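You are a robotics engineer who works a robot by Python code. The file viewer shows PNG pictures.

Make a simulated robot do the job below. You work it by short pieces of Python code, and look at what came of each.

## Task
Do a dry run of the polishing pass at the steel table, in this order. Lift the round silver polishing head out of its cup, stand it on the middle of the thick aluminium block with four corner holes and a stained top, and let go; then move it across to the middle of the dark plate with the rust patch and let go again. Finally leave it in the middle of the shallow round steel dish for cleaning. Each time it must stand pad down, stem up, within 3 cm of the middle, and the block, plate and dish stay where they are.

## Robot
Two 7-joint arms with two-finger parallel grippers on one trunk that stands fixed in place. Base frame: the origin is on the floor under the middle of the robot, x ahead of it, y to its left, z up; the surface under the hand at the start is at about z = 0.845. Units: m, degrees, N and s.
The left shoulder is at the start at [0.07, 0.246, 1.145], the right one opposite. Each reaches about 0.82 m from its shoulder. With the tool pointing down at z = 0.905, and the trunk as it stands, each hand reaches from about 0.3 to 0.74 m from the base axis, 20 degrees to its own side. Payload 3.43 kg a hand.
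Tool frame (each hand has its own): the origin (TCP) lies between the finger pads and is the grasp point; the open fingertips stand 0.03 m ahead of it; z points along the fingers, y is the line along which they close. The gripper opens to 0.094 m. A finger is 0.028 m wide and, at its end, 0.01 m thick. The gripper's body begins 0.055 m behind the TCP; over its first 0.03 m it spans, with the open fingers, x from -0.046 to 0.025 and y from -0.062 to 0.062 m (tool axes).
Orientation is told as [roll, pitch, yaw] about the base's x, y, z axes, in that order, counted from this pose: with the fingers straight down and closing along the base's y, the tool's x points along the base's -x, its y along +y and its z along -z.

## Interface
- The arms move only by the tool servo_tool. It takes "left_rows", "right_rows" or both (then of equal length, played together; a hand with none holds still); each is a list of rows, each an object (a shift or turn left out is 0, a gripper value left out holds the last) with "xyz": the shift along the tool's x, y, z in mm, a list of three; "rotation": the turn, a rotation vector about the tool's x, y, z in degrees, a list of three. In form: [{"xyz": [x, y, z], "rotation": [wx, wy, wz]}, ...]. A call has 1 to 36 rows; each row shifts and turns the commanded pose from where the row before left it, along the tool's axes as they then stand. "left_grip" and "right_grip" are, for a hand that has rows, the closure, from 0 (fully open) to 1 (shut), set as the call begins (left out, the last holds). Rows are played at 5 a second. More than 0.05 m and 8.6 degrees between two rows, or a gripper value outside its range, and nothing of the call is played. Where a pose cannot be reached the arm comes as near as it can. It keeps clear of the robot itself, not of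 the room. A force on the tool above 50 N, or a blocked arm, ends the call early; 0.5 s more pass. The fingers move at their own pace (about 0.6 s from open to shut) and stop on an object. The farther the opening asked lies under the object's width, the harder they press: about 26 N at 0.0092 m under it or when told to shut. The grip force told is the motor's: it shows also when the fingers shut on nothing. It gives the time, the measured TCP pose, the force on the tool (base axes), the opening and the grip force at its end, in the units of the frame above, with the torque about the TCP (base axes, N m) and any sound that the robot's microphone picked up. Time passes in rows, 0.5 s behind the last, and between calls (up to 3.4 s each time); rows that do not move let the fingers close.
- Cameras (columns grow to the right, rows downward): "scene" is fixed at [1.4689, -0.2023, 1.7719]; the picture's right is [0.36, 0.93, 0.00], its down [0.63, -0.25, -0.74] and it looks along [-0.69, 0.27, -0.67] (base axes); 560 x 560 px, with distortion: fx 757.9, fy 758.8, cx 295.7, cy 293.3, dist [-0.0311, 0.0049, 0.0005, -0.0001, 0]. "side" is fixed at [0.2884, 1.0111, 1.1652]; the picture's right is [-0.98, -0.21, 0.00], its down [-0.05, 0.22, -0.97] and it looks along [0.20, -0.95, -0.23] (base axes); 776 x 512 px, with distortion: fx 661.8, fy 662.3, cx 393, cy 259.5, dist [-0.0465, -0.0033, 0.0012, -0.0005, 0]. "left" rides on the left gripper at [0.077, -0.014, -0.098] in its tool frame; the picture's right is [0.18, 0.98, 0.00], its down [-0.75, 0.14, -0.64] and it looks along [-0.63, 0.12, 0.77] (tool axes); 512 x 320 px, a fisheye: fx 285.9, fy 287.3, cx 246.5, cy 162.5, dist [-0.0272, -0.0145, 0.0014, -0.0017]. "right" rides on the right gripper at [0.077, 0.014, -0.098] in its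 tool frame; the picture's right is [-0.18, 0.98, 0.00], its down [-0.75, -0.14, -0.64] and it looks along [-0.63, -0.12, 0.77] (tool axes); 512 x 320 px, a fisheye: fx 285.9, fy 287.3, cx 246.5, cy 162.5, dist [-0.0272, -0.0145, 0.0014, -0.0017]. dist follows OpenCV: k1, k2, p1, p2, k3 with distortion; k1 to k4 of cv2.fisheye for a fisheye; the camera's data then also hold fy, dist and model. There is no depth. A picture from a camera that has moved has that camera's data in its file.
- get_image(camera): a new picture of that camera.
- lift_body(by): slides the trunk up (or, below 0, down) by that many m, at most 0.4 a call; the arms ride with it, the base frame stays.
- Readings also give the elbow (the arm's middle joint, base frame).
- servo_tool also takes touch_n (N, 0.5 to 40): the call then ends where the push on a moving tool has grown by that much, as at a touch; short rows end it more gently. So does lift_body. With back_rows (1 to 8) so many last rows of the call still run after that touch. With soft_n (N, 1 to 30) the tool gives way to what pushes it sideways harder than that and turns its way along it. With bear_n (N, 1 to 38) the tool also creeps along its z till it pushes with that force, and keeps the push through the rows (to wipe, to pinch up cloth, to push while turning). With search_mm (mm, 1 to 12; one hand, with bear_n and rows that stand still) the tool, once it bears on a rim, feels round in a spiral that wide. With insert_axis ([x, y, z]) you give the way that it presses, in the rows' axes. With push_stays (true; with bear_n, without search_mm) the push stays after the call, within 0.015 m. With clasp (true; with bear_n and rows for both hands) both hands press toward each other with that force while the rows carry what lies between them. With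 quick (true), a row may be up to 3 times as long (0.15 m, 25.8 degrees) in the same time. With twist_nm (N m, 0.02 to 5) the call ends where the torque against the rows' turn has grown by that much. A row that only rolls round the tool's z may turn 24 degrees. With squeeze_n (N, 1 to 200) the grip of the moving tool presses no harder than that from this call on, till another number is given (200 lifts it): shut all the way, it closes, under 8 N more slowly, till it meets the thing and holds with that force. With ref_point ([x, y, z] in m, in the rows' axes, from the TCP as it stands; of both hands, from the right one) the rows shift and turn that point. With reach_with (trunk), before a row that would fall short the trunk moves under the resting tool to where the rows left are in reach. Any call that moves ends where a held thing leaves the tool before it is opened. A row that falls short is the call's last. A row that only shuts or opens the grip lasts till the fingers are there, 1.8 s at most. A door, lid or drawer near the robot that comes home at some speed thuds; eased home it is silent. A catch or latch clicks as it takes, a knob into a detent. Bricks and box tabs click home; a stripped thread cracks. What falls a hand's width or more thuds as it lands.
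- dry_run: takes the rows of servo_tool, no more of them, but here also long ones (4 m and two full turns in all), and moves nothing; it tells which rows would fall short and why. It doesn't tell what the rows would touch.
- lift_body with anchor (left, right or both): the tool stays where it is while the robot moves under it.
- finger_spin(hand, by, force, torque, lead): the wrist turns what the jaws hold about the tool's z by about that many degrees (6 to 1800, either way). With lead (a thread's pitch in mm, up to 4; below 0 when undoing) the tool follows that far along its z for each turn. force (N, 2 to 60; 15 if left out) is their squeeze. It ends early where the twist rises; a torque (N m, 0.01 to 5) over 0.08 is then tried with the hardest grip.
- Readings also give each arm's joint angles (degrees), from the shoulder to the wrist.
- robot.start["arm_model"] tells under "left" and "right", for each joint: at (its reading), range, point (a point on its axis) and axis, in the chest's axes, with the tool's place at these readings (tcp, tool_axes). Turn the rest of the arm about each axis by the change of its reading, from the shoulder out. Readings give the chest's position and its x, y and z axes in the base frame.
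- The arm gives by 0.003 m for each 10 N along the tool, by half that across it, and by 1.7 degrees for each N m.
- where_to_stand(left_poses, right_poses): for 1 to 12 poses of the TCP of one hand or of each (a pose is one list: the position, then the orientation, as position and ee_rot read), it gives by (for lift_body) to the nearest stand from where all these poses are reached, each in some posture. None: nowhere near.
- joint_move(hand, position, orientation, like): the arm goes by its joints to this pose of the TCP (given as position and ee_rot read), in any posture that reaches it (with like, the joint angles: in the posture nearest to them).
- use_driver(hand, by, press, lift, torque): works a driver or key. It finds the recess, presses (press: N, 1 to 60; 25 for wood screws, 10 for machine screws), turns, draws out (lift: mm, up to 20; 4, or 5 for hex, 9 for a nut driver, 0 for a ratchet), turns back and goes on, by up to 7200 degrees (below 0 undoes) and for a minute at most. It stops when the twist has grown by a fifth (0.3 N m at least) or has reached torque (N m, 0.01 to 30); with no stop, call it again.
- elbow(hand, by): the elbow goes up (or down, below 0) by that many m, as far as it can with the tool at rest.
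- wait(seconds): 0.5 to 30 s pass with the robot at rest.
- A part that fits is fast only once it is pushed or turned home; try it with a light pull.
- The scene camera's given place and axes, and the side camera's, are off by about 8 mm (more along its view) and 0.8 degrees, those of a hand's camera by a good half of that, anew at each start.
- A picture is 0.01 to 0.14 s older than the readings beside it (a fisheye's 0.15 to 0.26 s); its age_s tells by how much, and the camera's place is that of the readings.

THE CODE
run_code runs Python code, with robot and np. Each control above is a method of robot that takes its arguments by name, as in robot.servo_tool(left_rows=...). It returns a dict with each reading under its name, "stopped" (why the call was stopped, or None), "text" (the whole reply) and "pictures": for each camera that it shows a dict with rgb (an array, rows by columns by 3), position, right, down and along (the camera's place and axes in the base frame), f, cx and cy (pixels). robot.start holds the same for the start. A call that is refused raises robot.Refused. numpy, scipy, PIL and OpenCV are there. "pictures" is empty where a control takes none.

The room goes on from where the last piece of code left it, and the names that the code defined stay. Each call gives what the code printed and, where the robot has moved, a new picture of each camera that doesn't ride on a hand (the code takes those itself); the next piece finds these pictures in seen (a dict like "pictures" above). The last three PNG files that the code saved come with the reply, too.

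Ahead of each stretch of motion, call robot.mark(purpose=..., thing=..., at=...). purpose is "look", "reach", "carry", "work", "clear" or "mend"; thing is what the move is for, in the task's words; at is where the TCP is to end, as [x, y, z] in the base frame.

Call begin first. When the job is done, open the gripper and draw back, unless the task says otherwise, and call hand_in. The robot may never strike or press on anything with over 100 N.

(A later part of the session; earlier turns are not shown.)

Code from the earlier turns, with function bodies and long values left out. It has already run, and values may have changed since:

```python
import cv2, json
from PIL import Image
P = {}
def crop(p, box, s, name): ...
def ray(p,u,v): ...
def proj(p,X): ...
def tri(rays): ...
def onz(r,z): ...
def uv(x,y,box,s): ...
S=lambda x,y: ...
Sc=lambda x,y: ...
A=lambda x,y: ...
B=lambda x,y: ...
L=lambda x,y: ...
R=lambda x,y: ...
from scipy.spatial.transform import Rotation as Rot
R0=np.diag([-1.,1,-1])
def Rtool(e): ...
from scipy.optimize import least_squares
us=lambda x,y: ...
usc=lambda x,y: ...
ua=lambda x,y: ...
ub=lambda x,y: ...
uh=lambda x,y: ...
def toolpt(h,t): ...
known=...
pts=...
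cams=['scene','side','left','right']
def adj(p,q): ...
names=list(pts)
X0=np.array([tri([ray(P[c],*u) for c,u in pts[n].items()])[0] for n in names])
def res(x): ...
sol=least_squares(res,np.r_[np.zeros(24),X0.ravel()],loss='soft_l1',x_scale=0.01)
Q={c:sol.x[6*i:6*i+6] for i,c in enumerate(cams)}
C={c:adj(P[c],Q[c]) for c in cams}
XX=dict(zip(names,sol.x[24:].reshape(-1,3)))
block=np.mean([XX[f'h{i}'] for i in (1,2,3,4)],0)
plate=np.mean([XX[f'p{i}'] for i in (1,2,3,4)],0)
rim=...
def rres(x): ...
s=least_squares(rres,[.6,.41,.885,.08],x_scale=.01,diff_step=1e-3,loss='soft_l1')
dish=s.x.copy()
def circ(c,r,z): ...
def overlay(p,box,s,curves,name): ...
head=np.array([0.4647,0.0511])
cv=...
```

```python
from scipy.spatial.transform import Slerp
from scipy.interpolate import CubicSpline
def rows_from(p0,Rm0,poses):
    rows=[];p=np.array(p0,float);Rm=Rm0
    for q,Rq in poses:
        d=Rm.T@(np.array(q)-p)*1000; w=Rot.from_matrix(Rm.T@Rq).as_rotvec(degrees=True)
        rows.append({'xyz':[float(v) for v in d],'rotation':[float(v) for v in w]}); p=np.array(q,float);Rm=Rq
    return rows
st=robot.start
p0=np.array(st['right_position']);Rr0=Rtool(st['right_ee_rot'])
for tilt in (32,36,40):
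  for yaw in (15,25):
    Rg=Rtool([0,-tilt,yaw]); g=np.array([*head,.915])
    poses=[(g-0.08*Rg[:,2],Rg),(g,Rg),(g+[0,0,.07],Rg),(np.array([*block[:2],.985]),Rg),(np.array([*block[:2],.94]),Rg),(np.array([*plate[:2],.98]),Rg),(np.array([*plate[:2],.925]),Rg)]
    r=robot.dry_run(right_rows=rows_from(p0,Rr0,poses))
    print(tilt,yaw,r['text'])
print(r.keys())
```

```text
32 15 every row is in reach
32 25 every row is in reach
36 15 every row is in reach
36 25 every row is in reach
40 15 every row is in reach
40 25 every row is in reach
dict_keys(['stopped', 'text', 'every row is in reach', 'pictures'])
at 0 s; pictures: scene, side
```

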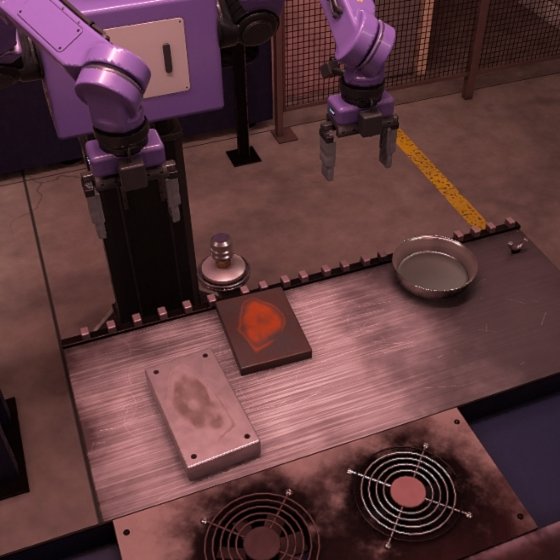

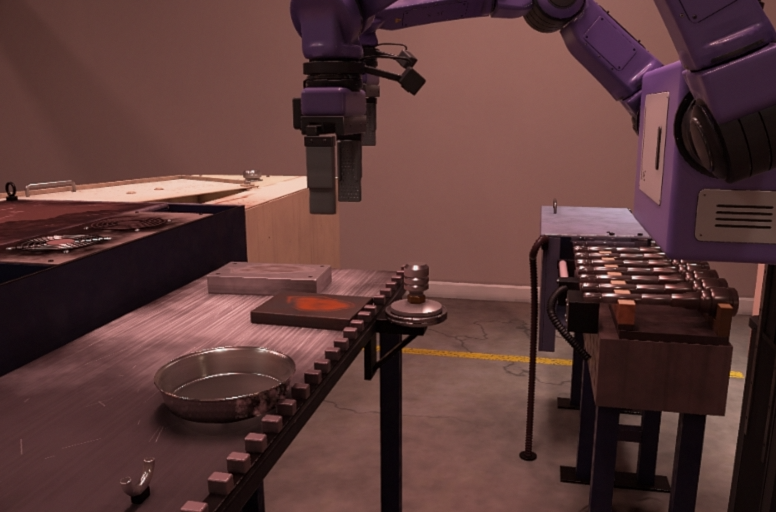

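```python
AM=st['arm_model']; chest=np.array(st['chest position'])
def fk(h,q):
    m=AM[h]; Rm=np.eye(3);t=np.zeros(3);pts_=[]
    for i in range(7):
        a=np.array(m['axis'][i]);a=a/np.linalg.norm(a);pp=np.array(m['point'][i])
        pts_.append(Rm@pp+t+chest)
        Ri=Rot.from_rotvec(a*np.radians(q[i]-m['at'][i])).as_matrix()
        t=Rm@(pp-Ri@pp)+t; Rm=Rm@Ri
    return Rm@np.array(m['tcp'])+t+chest, Rm@np.array(m['tool_axes']).T, pts_
def ik(h,q,p,Rm):
    lo,hi=np.array(AM[h]['range']).T
    def f(x):
        a,b,_=fk(h,x); return np.r_[(a-p)*1000,Rot.from_matrix(b@Rm.T).as_rotvec(degrees=True)*3,(x-q)*0.02]
    s=least_squares(f,np.clip(q,lo+.01,hi-.01),bounds=(lo,hi)); return s.x,np.linalg.norm(f(s.x)[:6])
def interp(p0,R0_,poses,step=.03):
    out=[];p=p0;Rm=R0_
    for q,Rq in poses:
        n=max(1,int(np.ceil(np.linalg.norm(q-p)/step)));sl=Slerp([0,1],Rot.from_matrix([Rm,Rq]))
        for i in range(1,n+1): out.append((p+(q-p)*i/n,sl(i/n).as_matrix(),i==n))
        p=q;Rm=Rq
    return out
for tilt,yaw in ((32,15),(35,20),(35,10),(35,30)):
    Rg=Rtool([0,-tilt,yaw]); g=np.array([*head,.915])
    poses=[(g-0.08*Rg[:,2],Rg),(g,Rg),(g+[0,0,.07],Rg),(np.array([*block[:2],.985]),Rg),(np.array([*block[:2],.94]),Rg),(np.array([*plate[:2],.98]),Rg),(np.array([*plate[:2],.925]),Rg)]
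    q=np.array(st['right_joint angles']);print(tilt,yaw)
    for p,Rm,e in interp(p0,Rr0,poses):
        q,err=ik('right',q,p,Rm)
        if e: print('  ',p.round(3),q.round(0),round(err,2),fk('right',q)[2][3].round(2))
```

```text
32 15
   [0.424 0.04  0.983] [169. -23.  41. 120. -39. -13.  76.] 0.08 [ 0.14 -0.12  1.39]
   [0.465 0.051 0.915] [147. -23.  36. 110. -82. -19. 114.] 0.01 [ 0.23 -0.12  1.35]
   [0.465 0.051 0.985] [149.  -9.  44. 111. -66. -32.  97.] 0.0 [ 0.23 -0.18  1.38]
   [ 0.756 -0.076  0.985] [104.   3.  52.  41. -47. -55.  33.] 0.01 [ 0.36 -0.24  1.2 ]
   [ 0.756 -0.076  0.94 ] [100.   2.  50.  40. -49. -51.  32.] 0.0 [ 0.36 -0.24  1.17]
   [0.624 0.068 0.98 ] [122.  -8.  43.  72. -55. -45.  68.] 0.0 [ 0.32 -0.19  1.28]
   [0.624 0.068 0.925] [117. -11.  39.  71. -60. -39.  71.] 0.0 [ 0.33 -0.17  1.25]
35 20
   [0.422 0.035 0.981] [170. -23.  41. 124. -70.  -6.  99.] 0.28 [ 0.14 -0.12  1.4 ]
   [0.465 0.051 0.915] [ 147.  -23.   35.  112. -105.  -17.  131.] 0.01 [ 0.23 -0.12  1.35]
   [0.465 0.051 0.985] [152. -11.  42. 114. -76. -25. 100.] 0.01 [ 0.22 -0.17  1.38]
   [ 0.756 -0.076  0.985] [104.   7.  53.  46. -50. -49.  27.] 0.01 [ 0.36 -0.26  1.2 ]
   [ 0.756 -0.076  0.94 ] [100.   6.  51.  44. -52. -45.  26.] 0.0 [ 0.36 -0.25  1.18]
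   [0.624 0.068 0.98 ] [124.  -7.  42.  76. -60. -39.  65.] 0.0 [ 0.32 -0.19  1.28]
   [0.624 0.068 0.925] [119. -10.  37.  74. -65. -32.  69.] 0.0 [ 0.33 -0.18  1.26]
35 10
   [0.42  0.043 0.981] [168. -23.  44. 121. -61. -19. 106.] 0.06 [ 0.15 -0.11  1.39]
   [0.465 0.051 0.915] [146. -23.  38. 110. -88. -26. 127.] 0.0 [ 0.24 -0.12  1.35]
   [0.465 0.051 0.985] [150. -11.  44. 112. -72. -35. 110.] 0.0 [ 0.23 -0.17  1.38]
   [ 0.756 -0.076  0.985] [106.   4.  49.  46. -53. -51.  43.] 0.01 [ 0.35 -0.24  1.21]
   [ 0.756 -0.076  0.94 ] [102.   3.  47.  45. -56. -46.  43.] 0.0 [ 0.36 -0.24  1.18]
   [0.624 0.068 0.98 ] [124. -10.  42.  74. -60. -45.  79.] 0.0 [ 0.32 -0.18  1.28]
   [0.624 0.068 0.925] [119. -13.  37.  72. -66. -39.  83.] 0.0 [ 0.33 -0.16  1.26]
35 30
   [0.425 0.028 0.981] [167. -20.  37. 126. -13.   2.  25.] 0.0 [ 0.15 -0.13  1.4 ]
   [0.465 0.051 0.915] [148. -23.  32. 114.  35.  10. -32.] 0.04 [ 0.23 -0.12  1.35]
   [0.465 0.051 0.985] [150.  -7.  40. 115.  89.  19. -99.] 0.07 [ 0.23 -0.19  1.38]
   [ 0.756 -0.076  0.985] [ 104.   14.   60.   57.   90.   44. -172.] 24.72 [ 0.35 -0.29  1.2 ]
   [ 0.756 -0.076  0.94 ] [  99.   13.   59.   55.   90.   40. -172.] 22.1 [ 0.36 -0.29  1.18]
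   [0.624 0.068 0.98 ] [ 112.    5.   59.   76.   82.   48. -148.] 0.0 [ 0.35 -0.25  1.24]
   [0.624 0.068 0.925] [ 107.    4.   56.   75.   77.   43. -142.] 0.0 [ 0.35 -0.24  1.21]
at 0 s; pictures: none, as the robot has not moved
```

```python
def smooth_path(p0,R0_,way,Rend,vmax=0.035,wmax=6.5,rot_end=1.0,nmin=3):
    W=np.array([p0]+[np.array(w,float) for w in way])
    # Bezier curve through the control points, eased at both ends
    from math import comb
    t=np.linspace(0,1,400);n=len(W)-1
    Bz=sum(comb(n,i)*((1-t)**(n-i)*t**i)[:,None]*W[i] for i in range(n+1))
    s=np.r_[0,np.cumsum(np.linalg.norm(np.diff(Bz,axis=0),axis=1))];Ltot=s[-1]
    ang=np.degrees(Rot.from_matrix(R0_.T@Rend).magnitude())
    N=max(nmin,int(np.ceil(max(Ltot*1.5/vmax,ang*1.5/wmax/rot_end))))
    sl=Slerp([0,1],Rot.from_matrix([R0_,Rend]));out=[]
    e=lambda u:u*u*(3-2*u)
    for i in range(1,N+1):
        u=i/N; d=e(u)*Ltot
        out.append((np.array([np.interp(d,s,Bz[:,k]) for k in range(3)]),sl(e(min(1,u/rot_end))).as_matrix()))
    return out
TILT=34
for yaw in (0,5):
    Rg=Rtool([0,-TILT,yaw]); g=np.array([*head,.915]); pre=g+[-0.022,0,0.075]
    Rb=Rtool([0,-TILT,12])
    poses=[(pre,Rg),(g,Rg),(g+[0,0,.06],Rg),(np.array([*block[:2],.985]),Rb),(np.array([*block[:2],.94]),Rb),(np.array([*plate[:2],.98]),Rb),(np.array([*plate[:2],.925]),Rb)]
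    q=np.array(st['right_joint angles']);print(yaw)
    for p,Rm,e in interp(p0,Rr0,poses):
        q,err=ik('right',q,p,Rm)
        if e: print('  ',p.round(3),q.round(0),round(err,2),fk('right',q)[2][3].round(2))
    print(robot.dry_run(right_rows=rows_from(p0,Rr0,poses))['text'])
```

```text
0
   [0.443 0.051 0.99 ] [163. -23.  44. 112. -47. -30. 104.] 0.02 [ 0.17 -0.11  1.39]
   [0.465 0.051 0.915] [144. -23.  40. 107. -74. -35. 127.] 0.01 [ 0.24 -0.12  1.34]
   [0.465 0.051 0.975] [148. -14.  45. 109. -65. -43. 117.] 0.0 [ 0.23 -0.15  1.37]
   [ 0.756 -0.076  0.985] [105.   4.  52.  44. -53. -53.  40.] 0.01 [ 0.36 -0.25  1.2 ]
   [ 0.756 -0.076  0.94 ] [100.   3.  50.  43. -56. -48.  39.] 0.0 [ 0.36 -0.24  1.18]
   [0.624 0.068 0.98 ] [122.  -8.  44.  73. -61. -46.  76.] 0.0 [ 0.32 -0.19  1.28]
   [0.624 0.068 0.925] [117. -11.  40.  72. -66. -41.  80.] 0.0 [ 0.33 -0.17  1.25]
every row is in reach
5
   [0.443 0.051 0.99 ] [164. -23.  43. 114. -47. -25.  98.] 0.03 [ 0.16 -0.11  1.39]
   [0.465 0.051 0.915] [145. -23.  39. 109. -79. -30. 125.] 0.01 [ 0.24 -0.12  1.34]
   [0.465 0.051 0.975] [149. -13.  44. 110. -68. -38. 113.] 0.0 [ 0.23 -0.16  1.37]
   [ 0.756 -0.076  0.985] [105.   4.  51.  44. -52. -52.  39.] 0.01 [ 0.36 -0.24  1.2 ]
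   [ 0.756 -0.076  0.94 ] [101.   3.  49.  43. -55. -48.  39.] 0.0 [ 0.36 -0.24  1.18]
   [0.624 0.068 0.98 ] [123.  -8.  43.  73. -60. -46.  76.] 0.0 [ 0.32 -0.18  1.28]
   [0.624 0.068 0.925] [118. -12.  39.  72. -65. -40.  79.] 0.0 [ 0.33 -0.17  1.25]
every row is in reach
at 0 s; pictures: scene, side
```

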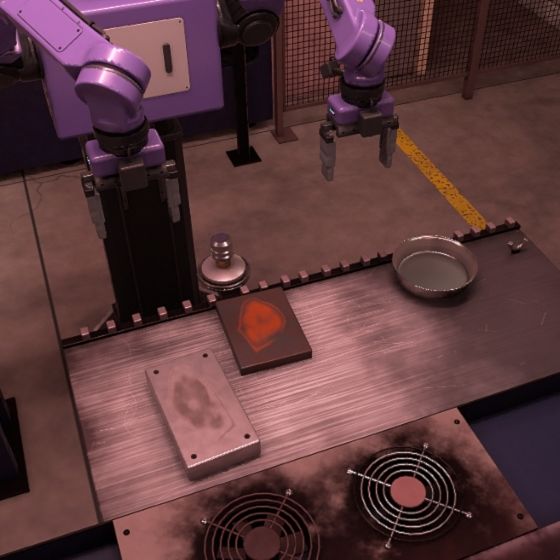

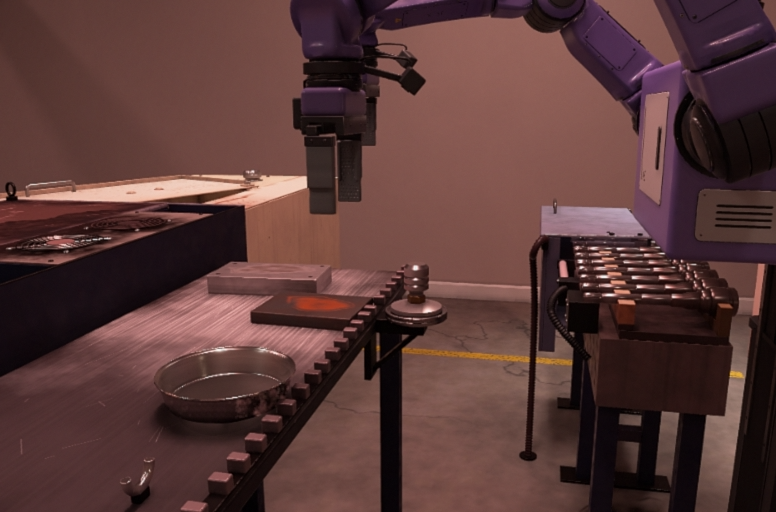

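```python
cmd={h:(np.array(st[h+'_position']),Rtool(st[h+'_ee_rot'])) for h in('left','right')}
def show(r,h):
    print({k:r[k] for k in ['stopped','t',h+'_position',h+'_ee_rot',h+'_force',h+'_torque',h+'_finger_gap',h+'_grip_force',h+'_joint angles',h+'_elbow','chest position']})
def play(h,poses,**kw):
    rows=rows_from(*cmd[h],poses)
    r=robot.servo_tool(**{h+'_rows':rows},**kw)
    if r['stopped']: cmd[h]=(np.array(r[h+'_position']),Rtool(r[h+'_ee_rot']))
    else: cmd[h]=(np.array(poses[-1][0]),poses[-1][1])
    show(r,h); return r
def handpic(h):
    p=robot.get_image(camera=h)['pictures'][h]
    # carry the mount correction along with the hand
    M0=np.array([P[h][k] for k in('right','down','along')]).T; M1=np.array([p[k] for k in('right','down','along')]).T
    D=M1@M0.T
    return adj(p,np.r_[D@Q[h][:3],D@Q[h][3:]])
def fixed(c): return adj(robot.get_image(camera=c)['pictures'][c],Q[c])
Rg=Rtool([0,-TILT,0]); g=np.array([*head,.915]); pre=g+[-0.02,0,0.07]
path=smooth_path(*cmd['right'],[pre+[0.0,-0.01,0.06],pre],Rg,rot_end=0.9)
print(len(path), robot.dry_run(right_rows=rows_from(*cmd['right'],path))['text'])
robot.mark(purpose='reach',thing='round silver polishing head',at=[float(v) for v in g])
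r=play('right',path)
hp=handpic('right')
cv=[circ(head,.0185,.928),circ(head,.0185,.897),circ(head,.039,.865),circ(head,.047,.858)]
overlay(hp,(0,0,512,320),3,cv,'a.png')
```

```text
12 every row is in reach
{'stopped': None, 't': 3.8, 'right_position': [0.4446, 0.0486, 0.9846], 'right_ee_rot': [0.1, -34.0, -0.1], 'right_force': [-0.9, -0.3, -0.2], 'right_torque': [0.01, 0.0, -0.03], 'right_finger_gap': 0.0941, 'right_grip_force': 0.1, 'right_joint angles': [139.7, -3.5, 54.3, 112.5, -72.2, -59.1, 126.0], 'right_elbow': [0.2719, -0.2053, 1.3539], 'chest position': [0.0006, 0.0002, 1.1451]}
at 4 s; pictures: scene, side, a.png
```

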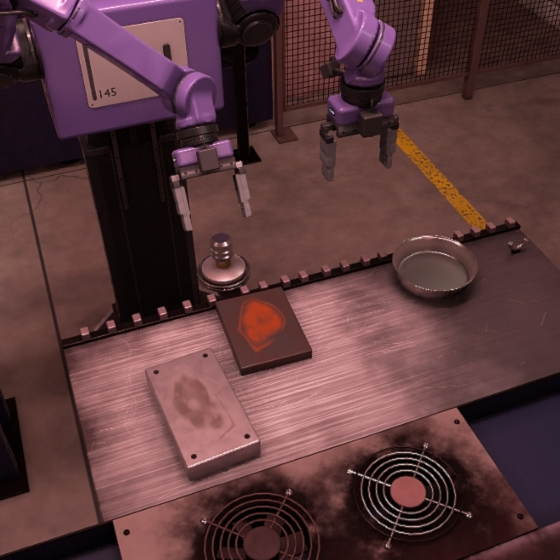

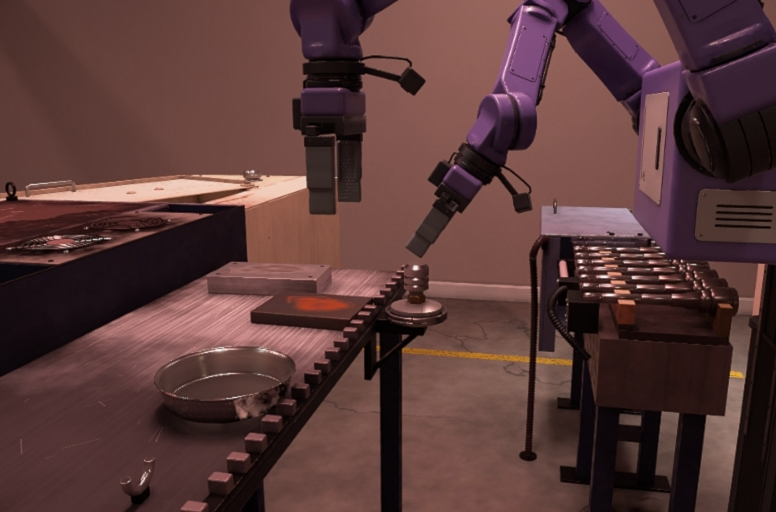

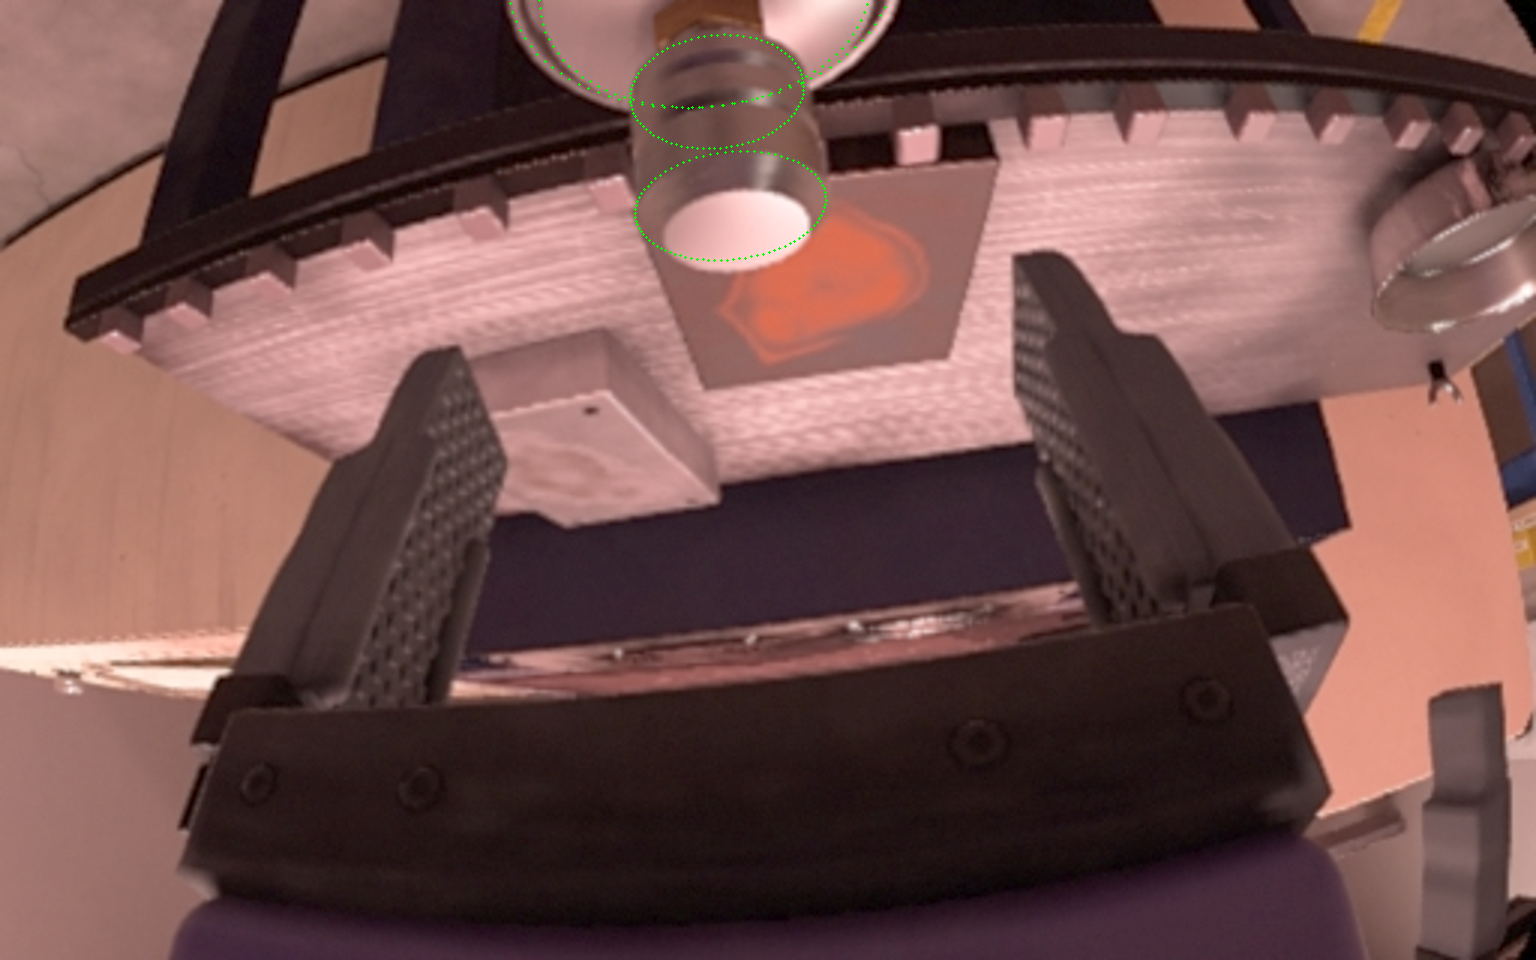

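```python
def sync(r,h): cmd[h]=(np.array(r[h+'_position']),Rtool(r[h+'_ee_rot']))
sync(r,'right')
robot.mark(purpose='reach',thing='round silver polishing head',at=[float(v) for v in g])
r=play('right',smooth_path(*cmd['right'],[g],Rg,vmax=0.025))
err=np.array(r['right_position'])-g; print(err)
if np.linalg.norm(err)<0.004 and not r['stopped']:
    r=robot.servo_tool(right_rows=[{'xyz':[0,0,0]}],right_grip=1); show(r,'right')
hp=handpic('right')
overlay(hp,(0,0,512,320),2,cv,'a.png')
overlay(fixed('side'),(340,190,500,350),6,cv,'b.png')
```

```text
{'stopped': None, 't': 5.2, 'right_position': [0.4638, 0.051, 0.9158], 'right_ee_rot': [0.1, -34.0, 0.0], 'right_force': [0.6, 0.9, -0.9], 'right_torque': [-0.04, -0.02, -0.01], 'right_finger_gap': 0.0941, 'right_grip_force': 0.1, 'right_joint angles': [131.3, -10.4, 47.2, 107.3, -82.8, -53.4, 131.8], 'right_elbow': [0.2942, -0.1712, 1.3176], 'chest position': [0.0007, 0.0001, 1.1447]}
[-0.0009 -0.0001  0.0008]
{'stopped': None, 't': 6.2, 'right_position': [0.4639, 0.0509, 0.9158], 'right_ee_rot': [0.1, -34.0, 0.0], 'right_force': [-0.3, -0.2, -0.5], 'right_torque': [-0.01, -0.03, -0.02], 'right_finger_gap': 0.041, 'right_grip_force': 26.0, 'right_joint angles': [131.3, -10.4, 47.2, 107.2, -82.8, -53.4, 131.7], 'right_elbow': [0.2942, -0.1712, 1.3176], 'chest position': [0.0006, 0.0001, 1.1447]}
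at 6 s; pictures: scene, side, a.png, b.png
```

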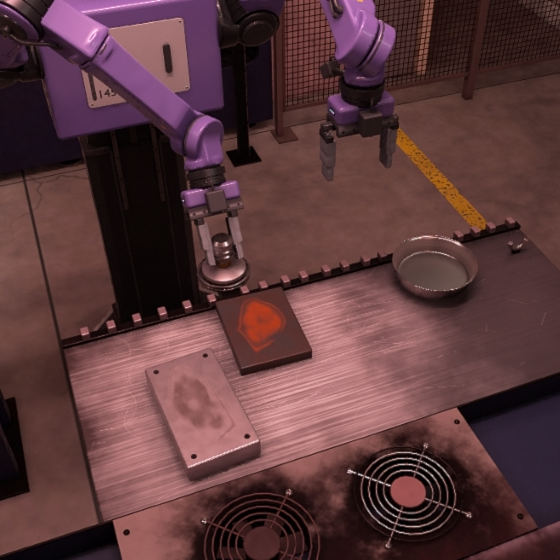

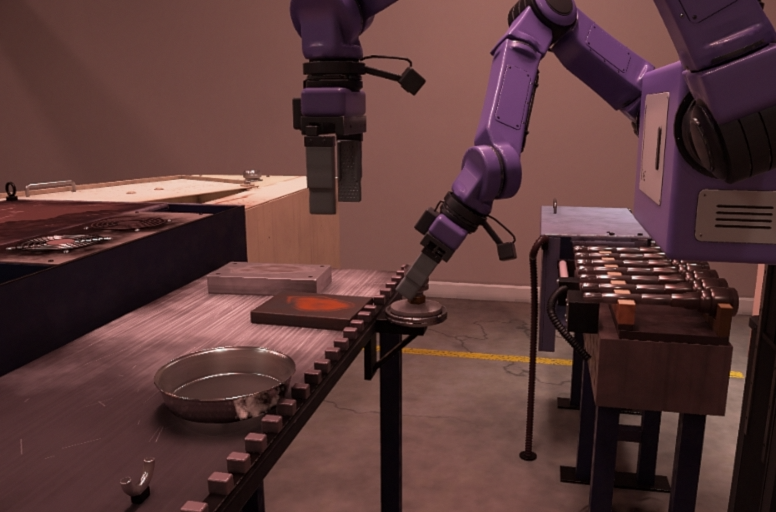

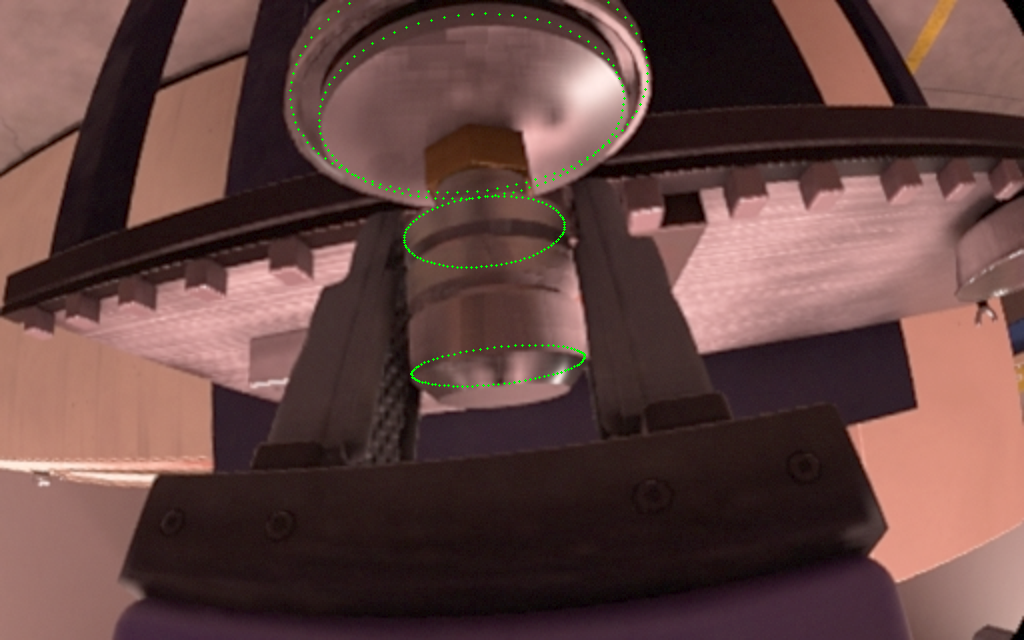

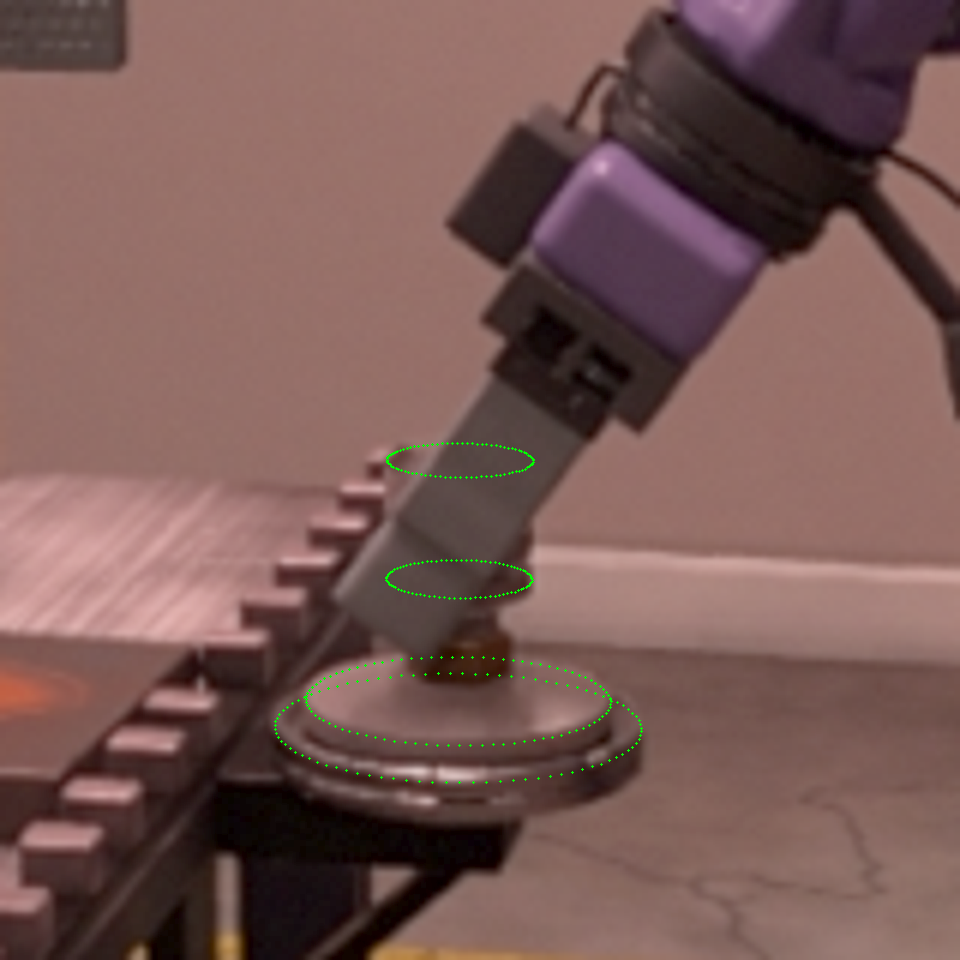

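```python
sync(r,'right')
gp=cmd['right'][0].copy()
off=np.array([head[0]-gp[0],0,0])   # head axis relative to the TCP
Rb=Rtool([0,-TILT,12])
tb=np.array([block[0]-off[0],block[1],0.968])
up=gp+[0,0,0.10]
path=smooth_path(*cmd['right'],[up,up,up,np.array([tb[0]-0.03,tb[1]+0.012,1.02]),tb],Rb,vmax=0.03)
print(len(path)); print(np.array([p for p,_ in path]).round(3))
d=robot.dry_run(right_rows=rows_from(*cmd['right'],path))['text']; print(d)
if 'every row' in d:
    robot.mark(purpose='carry',thing='polishing head to the thick aluminium block',at=[float(tb[0]),float(tb[1]),0.946])
    r=play('right',path)
    def headcv(c,z0):  # z0: TCP height
        dz=z0-0.9158
        return [circ(c,.0185,.928+dz),circ(c,.0185,.897+dz),circ(c,.039,.865+dz)]
    pc=np.array(r['right_position'])
    cv=headcv(pc[:2]+off[:2],pc[2])+[circ(block,.03,.878),np.array([XX[f'h{i}'] for i in(1,2,3,4)])]
    overlay(handpic('right'),(0,0,512,320),2,cv,'a.png')
    overlay(fixed('side'),(190,170,350,310),6,cv,'b.png')
```

```text
21
[[ 0.464  0.051  0.918]
 [ 0.464  0.051  0.926]
 [ 0.464  0.051  0.938]
 [ 0.464  0.051  0.954]
 [ 0.465  0.051  0.974]
 [ 0.469  0.048  0.995]
 [ 0.488  0.04   1.008]
 [ 0.512  0.03   1.012]
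 [ 0.538  0.019  1.012]
 [ 0.564  0.007  1.012]
 [ 0.59  -0.005  1.01 ]
 [ 0.617 -0.016  1.008]
 [ 0.642 -0.027  1.005]
 [ 0.666 -0.038  1.002]
 [ 0.688 -0.047  0.998]
 [ 0.708 -0.056  0.993]
 [ 0.726 -0.063  0.988]
 [ 0.739 -0.069  0.982]
 [ 0.749 -0.073  0.975]
 [ 0.754 -0.075  0.97 ]
 [ 0.755 -0.076  0.968]]
every row is in reach
{'stopped': None, 't': 11.5, 'right_position': [0.7547, -0.0732, 0.9677], 'right_ee_rot': [-0.2, -33.9, 11.8], 'right_force': [0.6, 0.1, -3.5], 'right_torque': [-0.02, 0.04, 0.02], 'right_finger_gap': 0.041, 'right_grip_force': 25.9, 'right_joint angles': [100.6, 5.7, 58.8, 44.3, -62.0, -54.4, 42.7], 'right_elbow': [0.3573, -0.2491, 1.1836], 'chest position': [0.0011, 0.0002, 1.1452]}
at 12 s; pictures: scene, side, a.png, b.png
```

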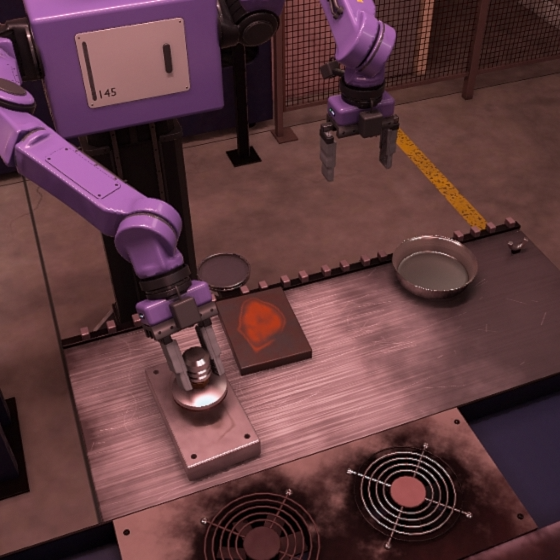

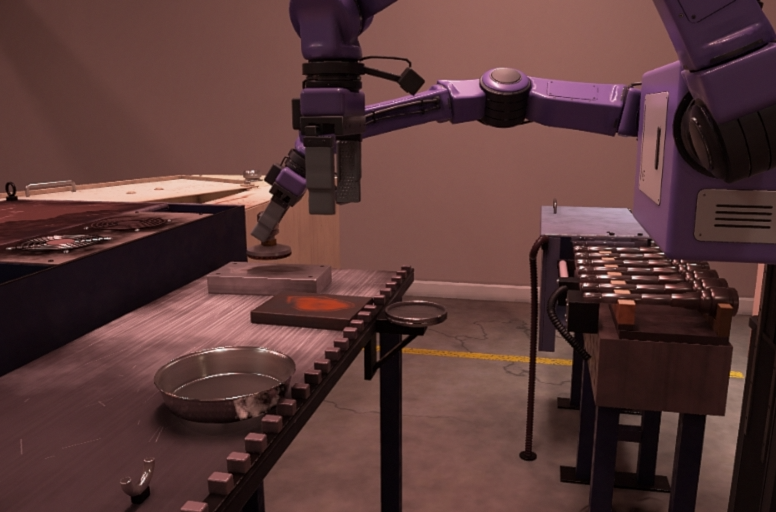

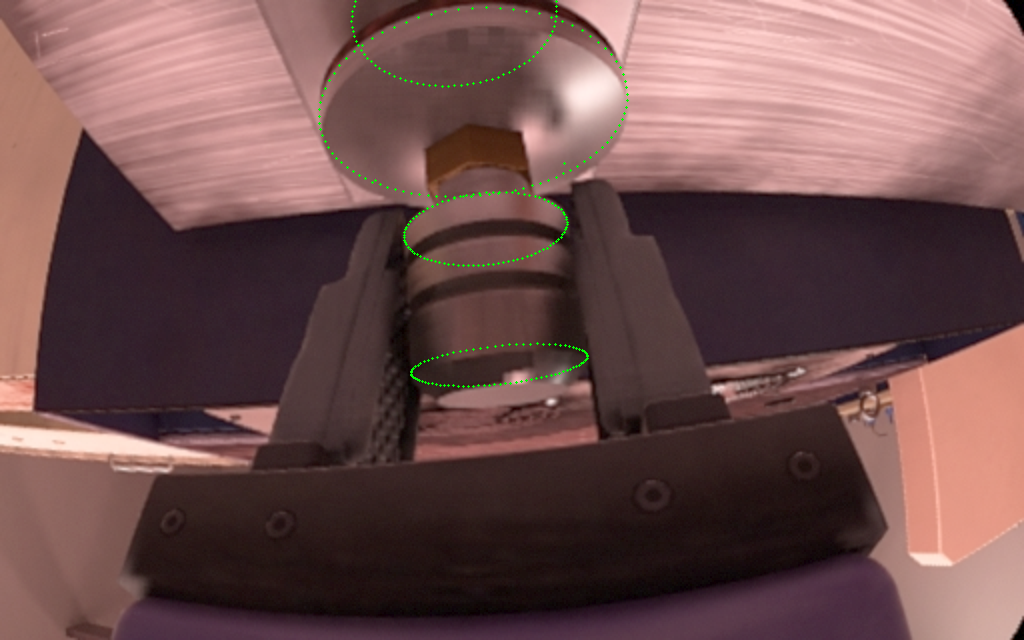

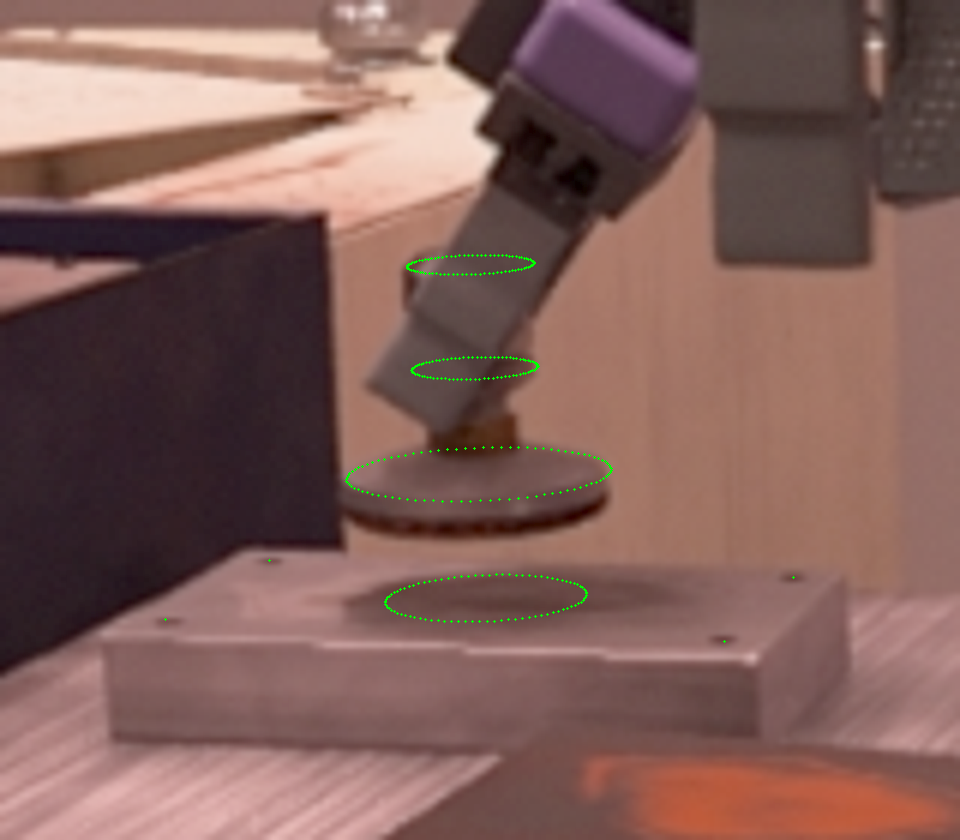

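```python
def lower(h,xy,zc,Rm,extra=0.005):
    p=cmd[h][0]; zs=[];z=p[2]
    while z>zc-extra:
        z-=float(np.clip((z-zc-0.001)*0.4,0.0013,0.005)); zs.append(z)
    out=[]
    for i,z in enumerate(zs):
        u=min(1,(i+1)/3); out.append((np.array([*(p[:2]+(np.array(xy)-p[:2])*u),z]),Rm))
    return out
sync(r,'right')
path=lower('right',tb[:2],0.939,Rb); print(len(path))
robot.mark(purpose='carry',thing='polishing head onto the thick aluminium block',at=[float(tb[0]),float(tb[1]),0.939])
r=play('right',path,touch_n=3.0)
print(r['text'])
pc=np.array(r['right_position'])
cv=headcv(pc[:2]+off[:2],pc[2])+[circ(block,.03,.878)]
overlay(fixed('side'),(190,170,350,310),6,[],'b.png')
```

```text
13
{'stopped': "stopped in row 12 (right hand): the force on the tool changed by as much as was asked; the commanded pose now lies on the row's line, as far along as the tool got", 't': 14.4, 'right_position': [0.7559, -0.0757, 0.941], 'right_ee_rot': [-0.1, -33.8, 12.3], 'right_force': [-0.3, 0.4, -4.3], 'right_torque': [0.0, -0.03, -0.03], 'right_finger_gap': 0.041, 'right_grip_force': 25.8, 'right_joint angles': [98.0, 5.1, 57.5, 42.9, -62.4, -51.4, 40.8], 'right_elbow': [0.356, -0.2471, 1.1694], 'chest position': [0.0011, 0.0001, 1.1451]}
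t: 14.4
left_position: [0.5184, 0.2771, 1.0813]
left_ee_rot: [-0.1, 0.0, 0.1]
left_force: [-0.1, 0.1, 0.4]
left_torque: [0.0, -0.01, 0.02]
left_finger_gap: 0.094
left_grip_force: 0.0
left_joint angles: [157.5, 5.1, -0.9, 95.3, 15.4, -73.2, 19.9]
left_elbow: [0.2081, 0.273, 1.4005]
right_position: [0.7559, -0.0757, 0.941]
right_ee_rot: [-0.1, -33.8, 12.3]
right_force: [-0.3, 0.4, -4.3]
right_torque: [0.0, -0.03, -0.03]
right_finger_gap: 0.041
right_grip_force: 25.8
right_joint angles: [98.0, 5.1, 57.5, 42.9, -62.4, -51.4, 40.8]
right_elbow: [0.356, -0.2471, 1.1694]
right joints allow a turn about the tool's z of: [140.0, -210.0]
trunk travel left (down, up): [-0.725, 0.115]
chest position: [0.0011, 0.0001, 1.1451]
chest axes: [[1.0, 0.0, -0.0008], [0.0, 1.0, 0.0001], [0.0008, -0.0001, 1.0]]
stopped in row 12 (right hand): the force on the tool changed by as much as was asked; the commanded pose now lies on the row's line, as far along as the tool got
at 14 s; pictures: scene, side, b.png
```

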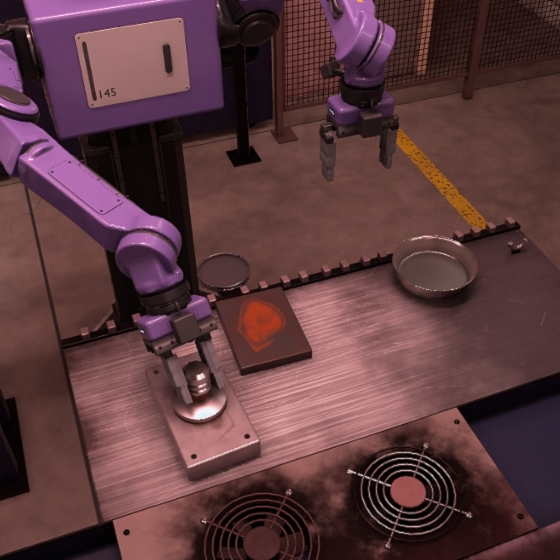

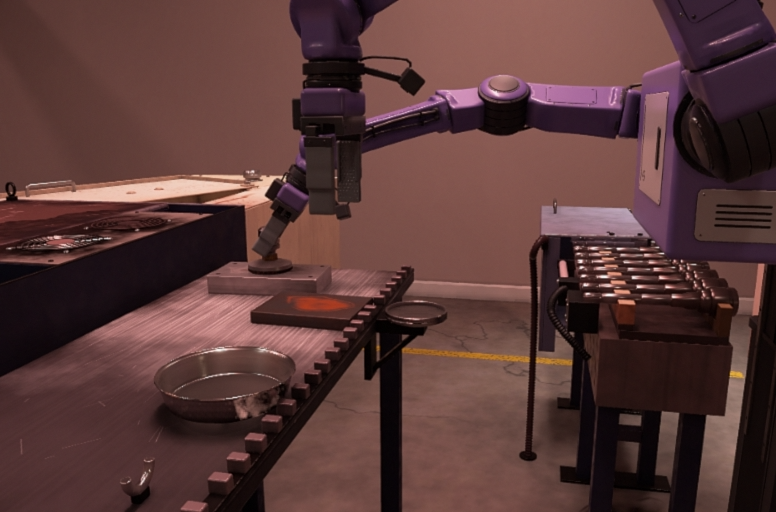

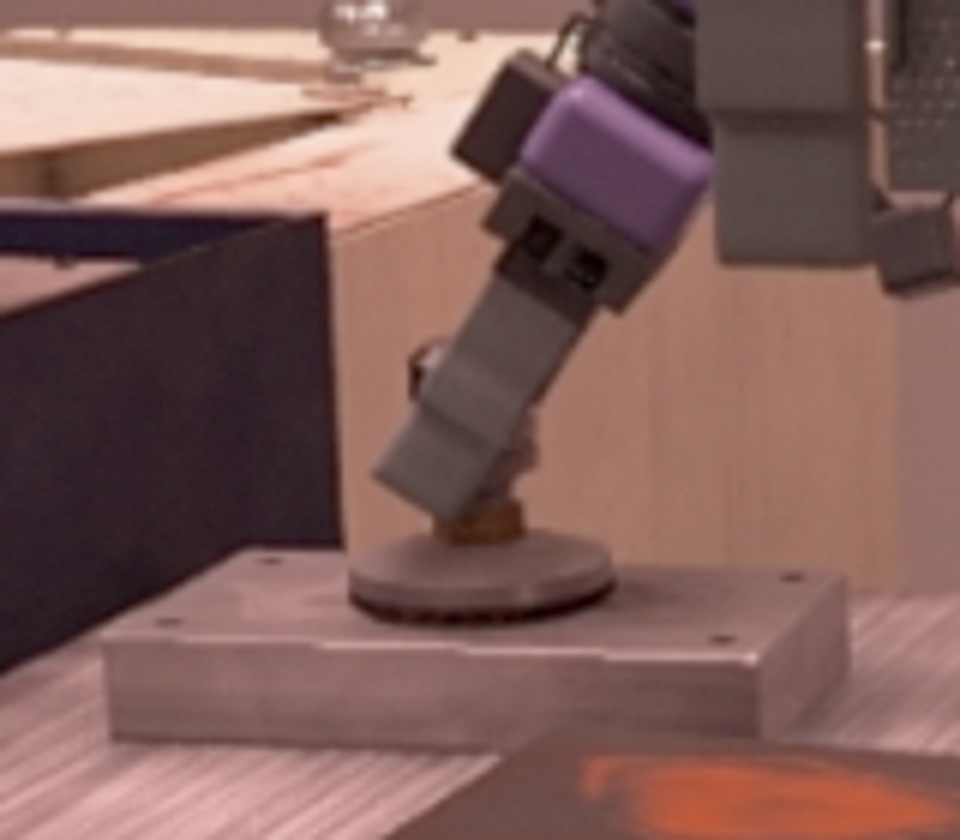

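```python
r=play('right',[(cmd['right'][0]+[0,0,-0.0012],cmd['right'][1])])
if r['right_force'][2]>-2.5:
    robot.mark(purpose='clear',thing='let go of the polishing head on the aluminium block',at=r['right_position'])
    r=robot.servo_tool(right_rows=[{'xyz':[0,0,0]}]*7,right_grip=0); show(r,'right')
cv=[circ(block,.039,.878),circ(block,.039,.889),circ(block,.0185,.953)]
overlay(fixed('side'),(190,170,350,310),6,cv,'b.png')
overlay(fixed('scene'),(130,320,280,490),6,cv+[np.array([XX[f'h{i}'] for i in(1,2,3,4)])],'c.png')
overlay(handpic('right'),(0,0,512,320),2,cv,'a.png')
```

```text
{'stopped': None, 't': 14.9, 'right_position': [0.7561, -0.0758, 0.9409], 'right_ee_rot': [0.0, -33.8, 12.2], 'right_force': [0.2, 1.6, -1.9], 'right_torque': [0.1, 0.07, -0.03], 'right_finger_gap': 0.041, 'right_grip_force': 25.8, 'right_joint angles': [97.9, 5.2, 57.5, 42.8, -62.3, -51.2, 40.7], 'right_elbow': [0.3631, -0.2459, 1.1688], 'chest position': [0.0008, 0.0003, 1.1452]}
{'stopped': None, 't': 17.2, 'right_position': [0.756, -0.0763, 0.9391], 'right_ee_rot': [-0.1, -34.2, 12.4], 'right_force': [-0.1, -0.5, -0.4], 'right_torque': [0.0, 0.0, 0.01], 'right_finger_gap': 0.094, 'right_grip_force': 0.0, 'right_joint angles': [98.0, 5.2, 57.0, 43.3, -63.0, -50.4, 41.2], 'right_elbow': [0.3593, -0.2489, 1.1666], 'chest position': [-0.0007, -0.0009, 1.1439]}
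at 17 s; pictures: scene, side, b.png, c.png, a.png
```

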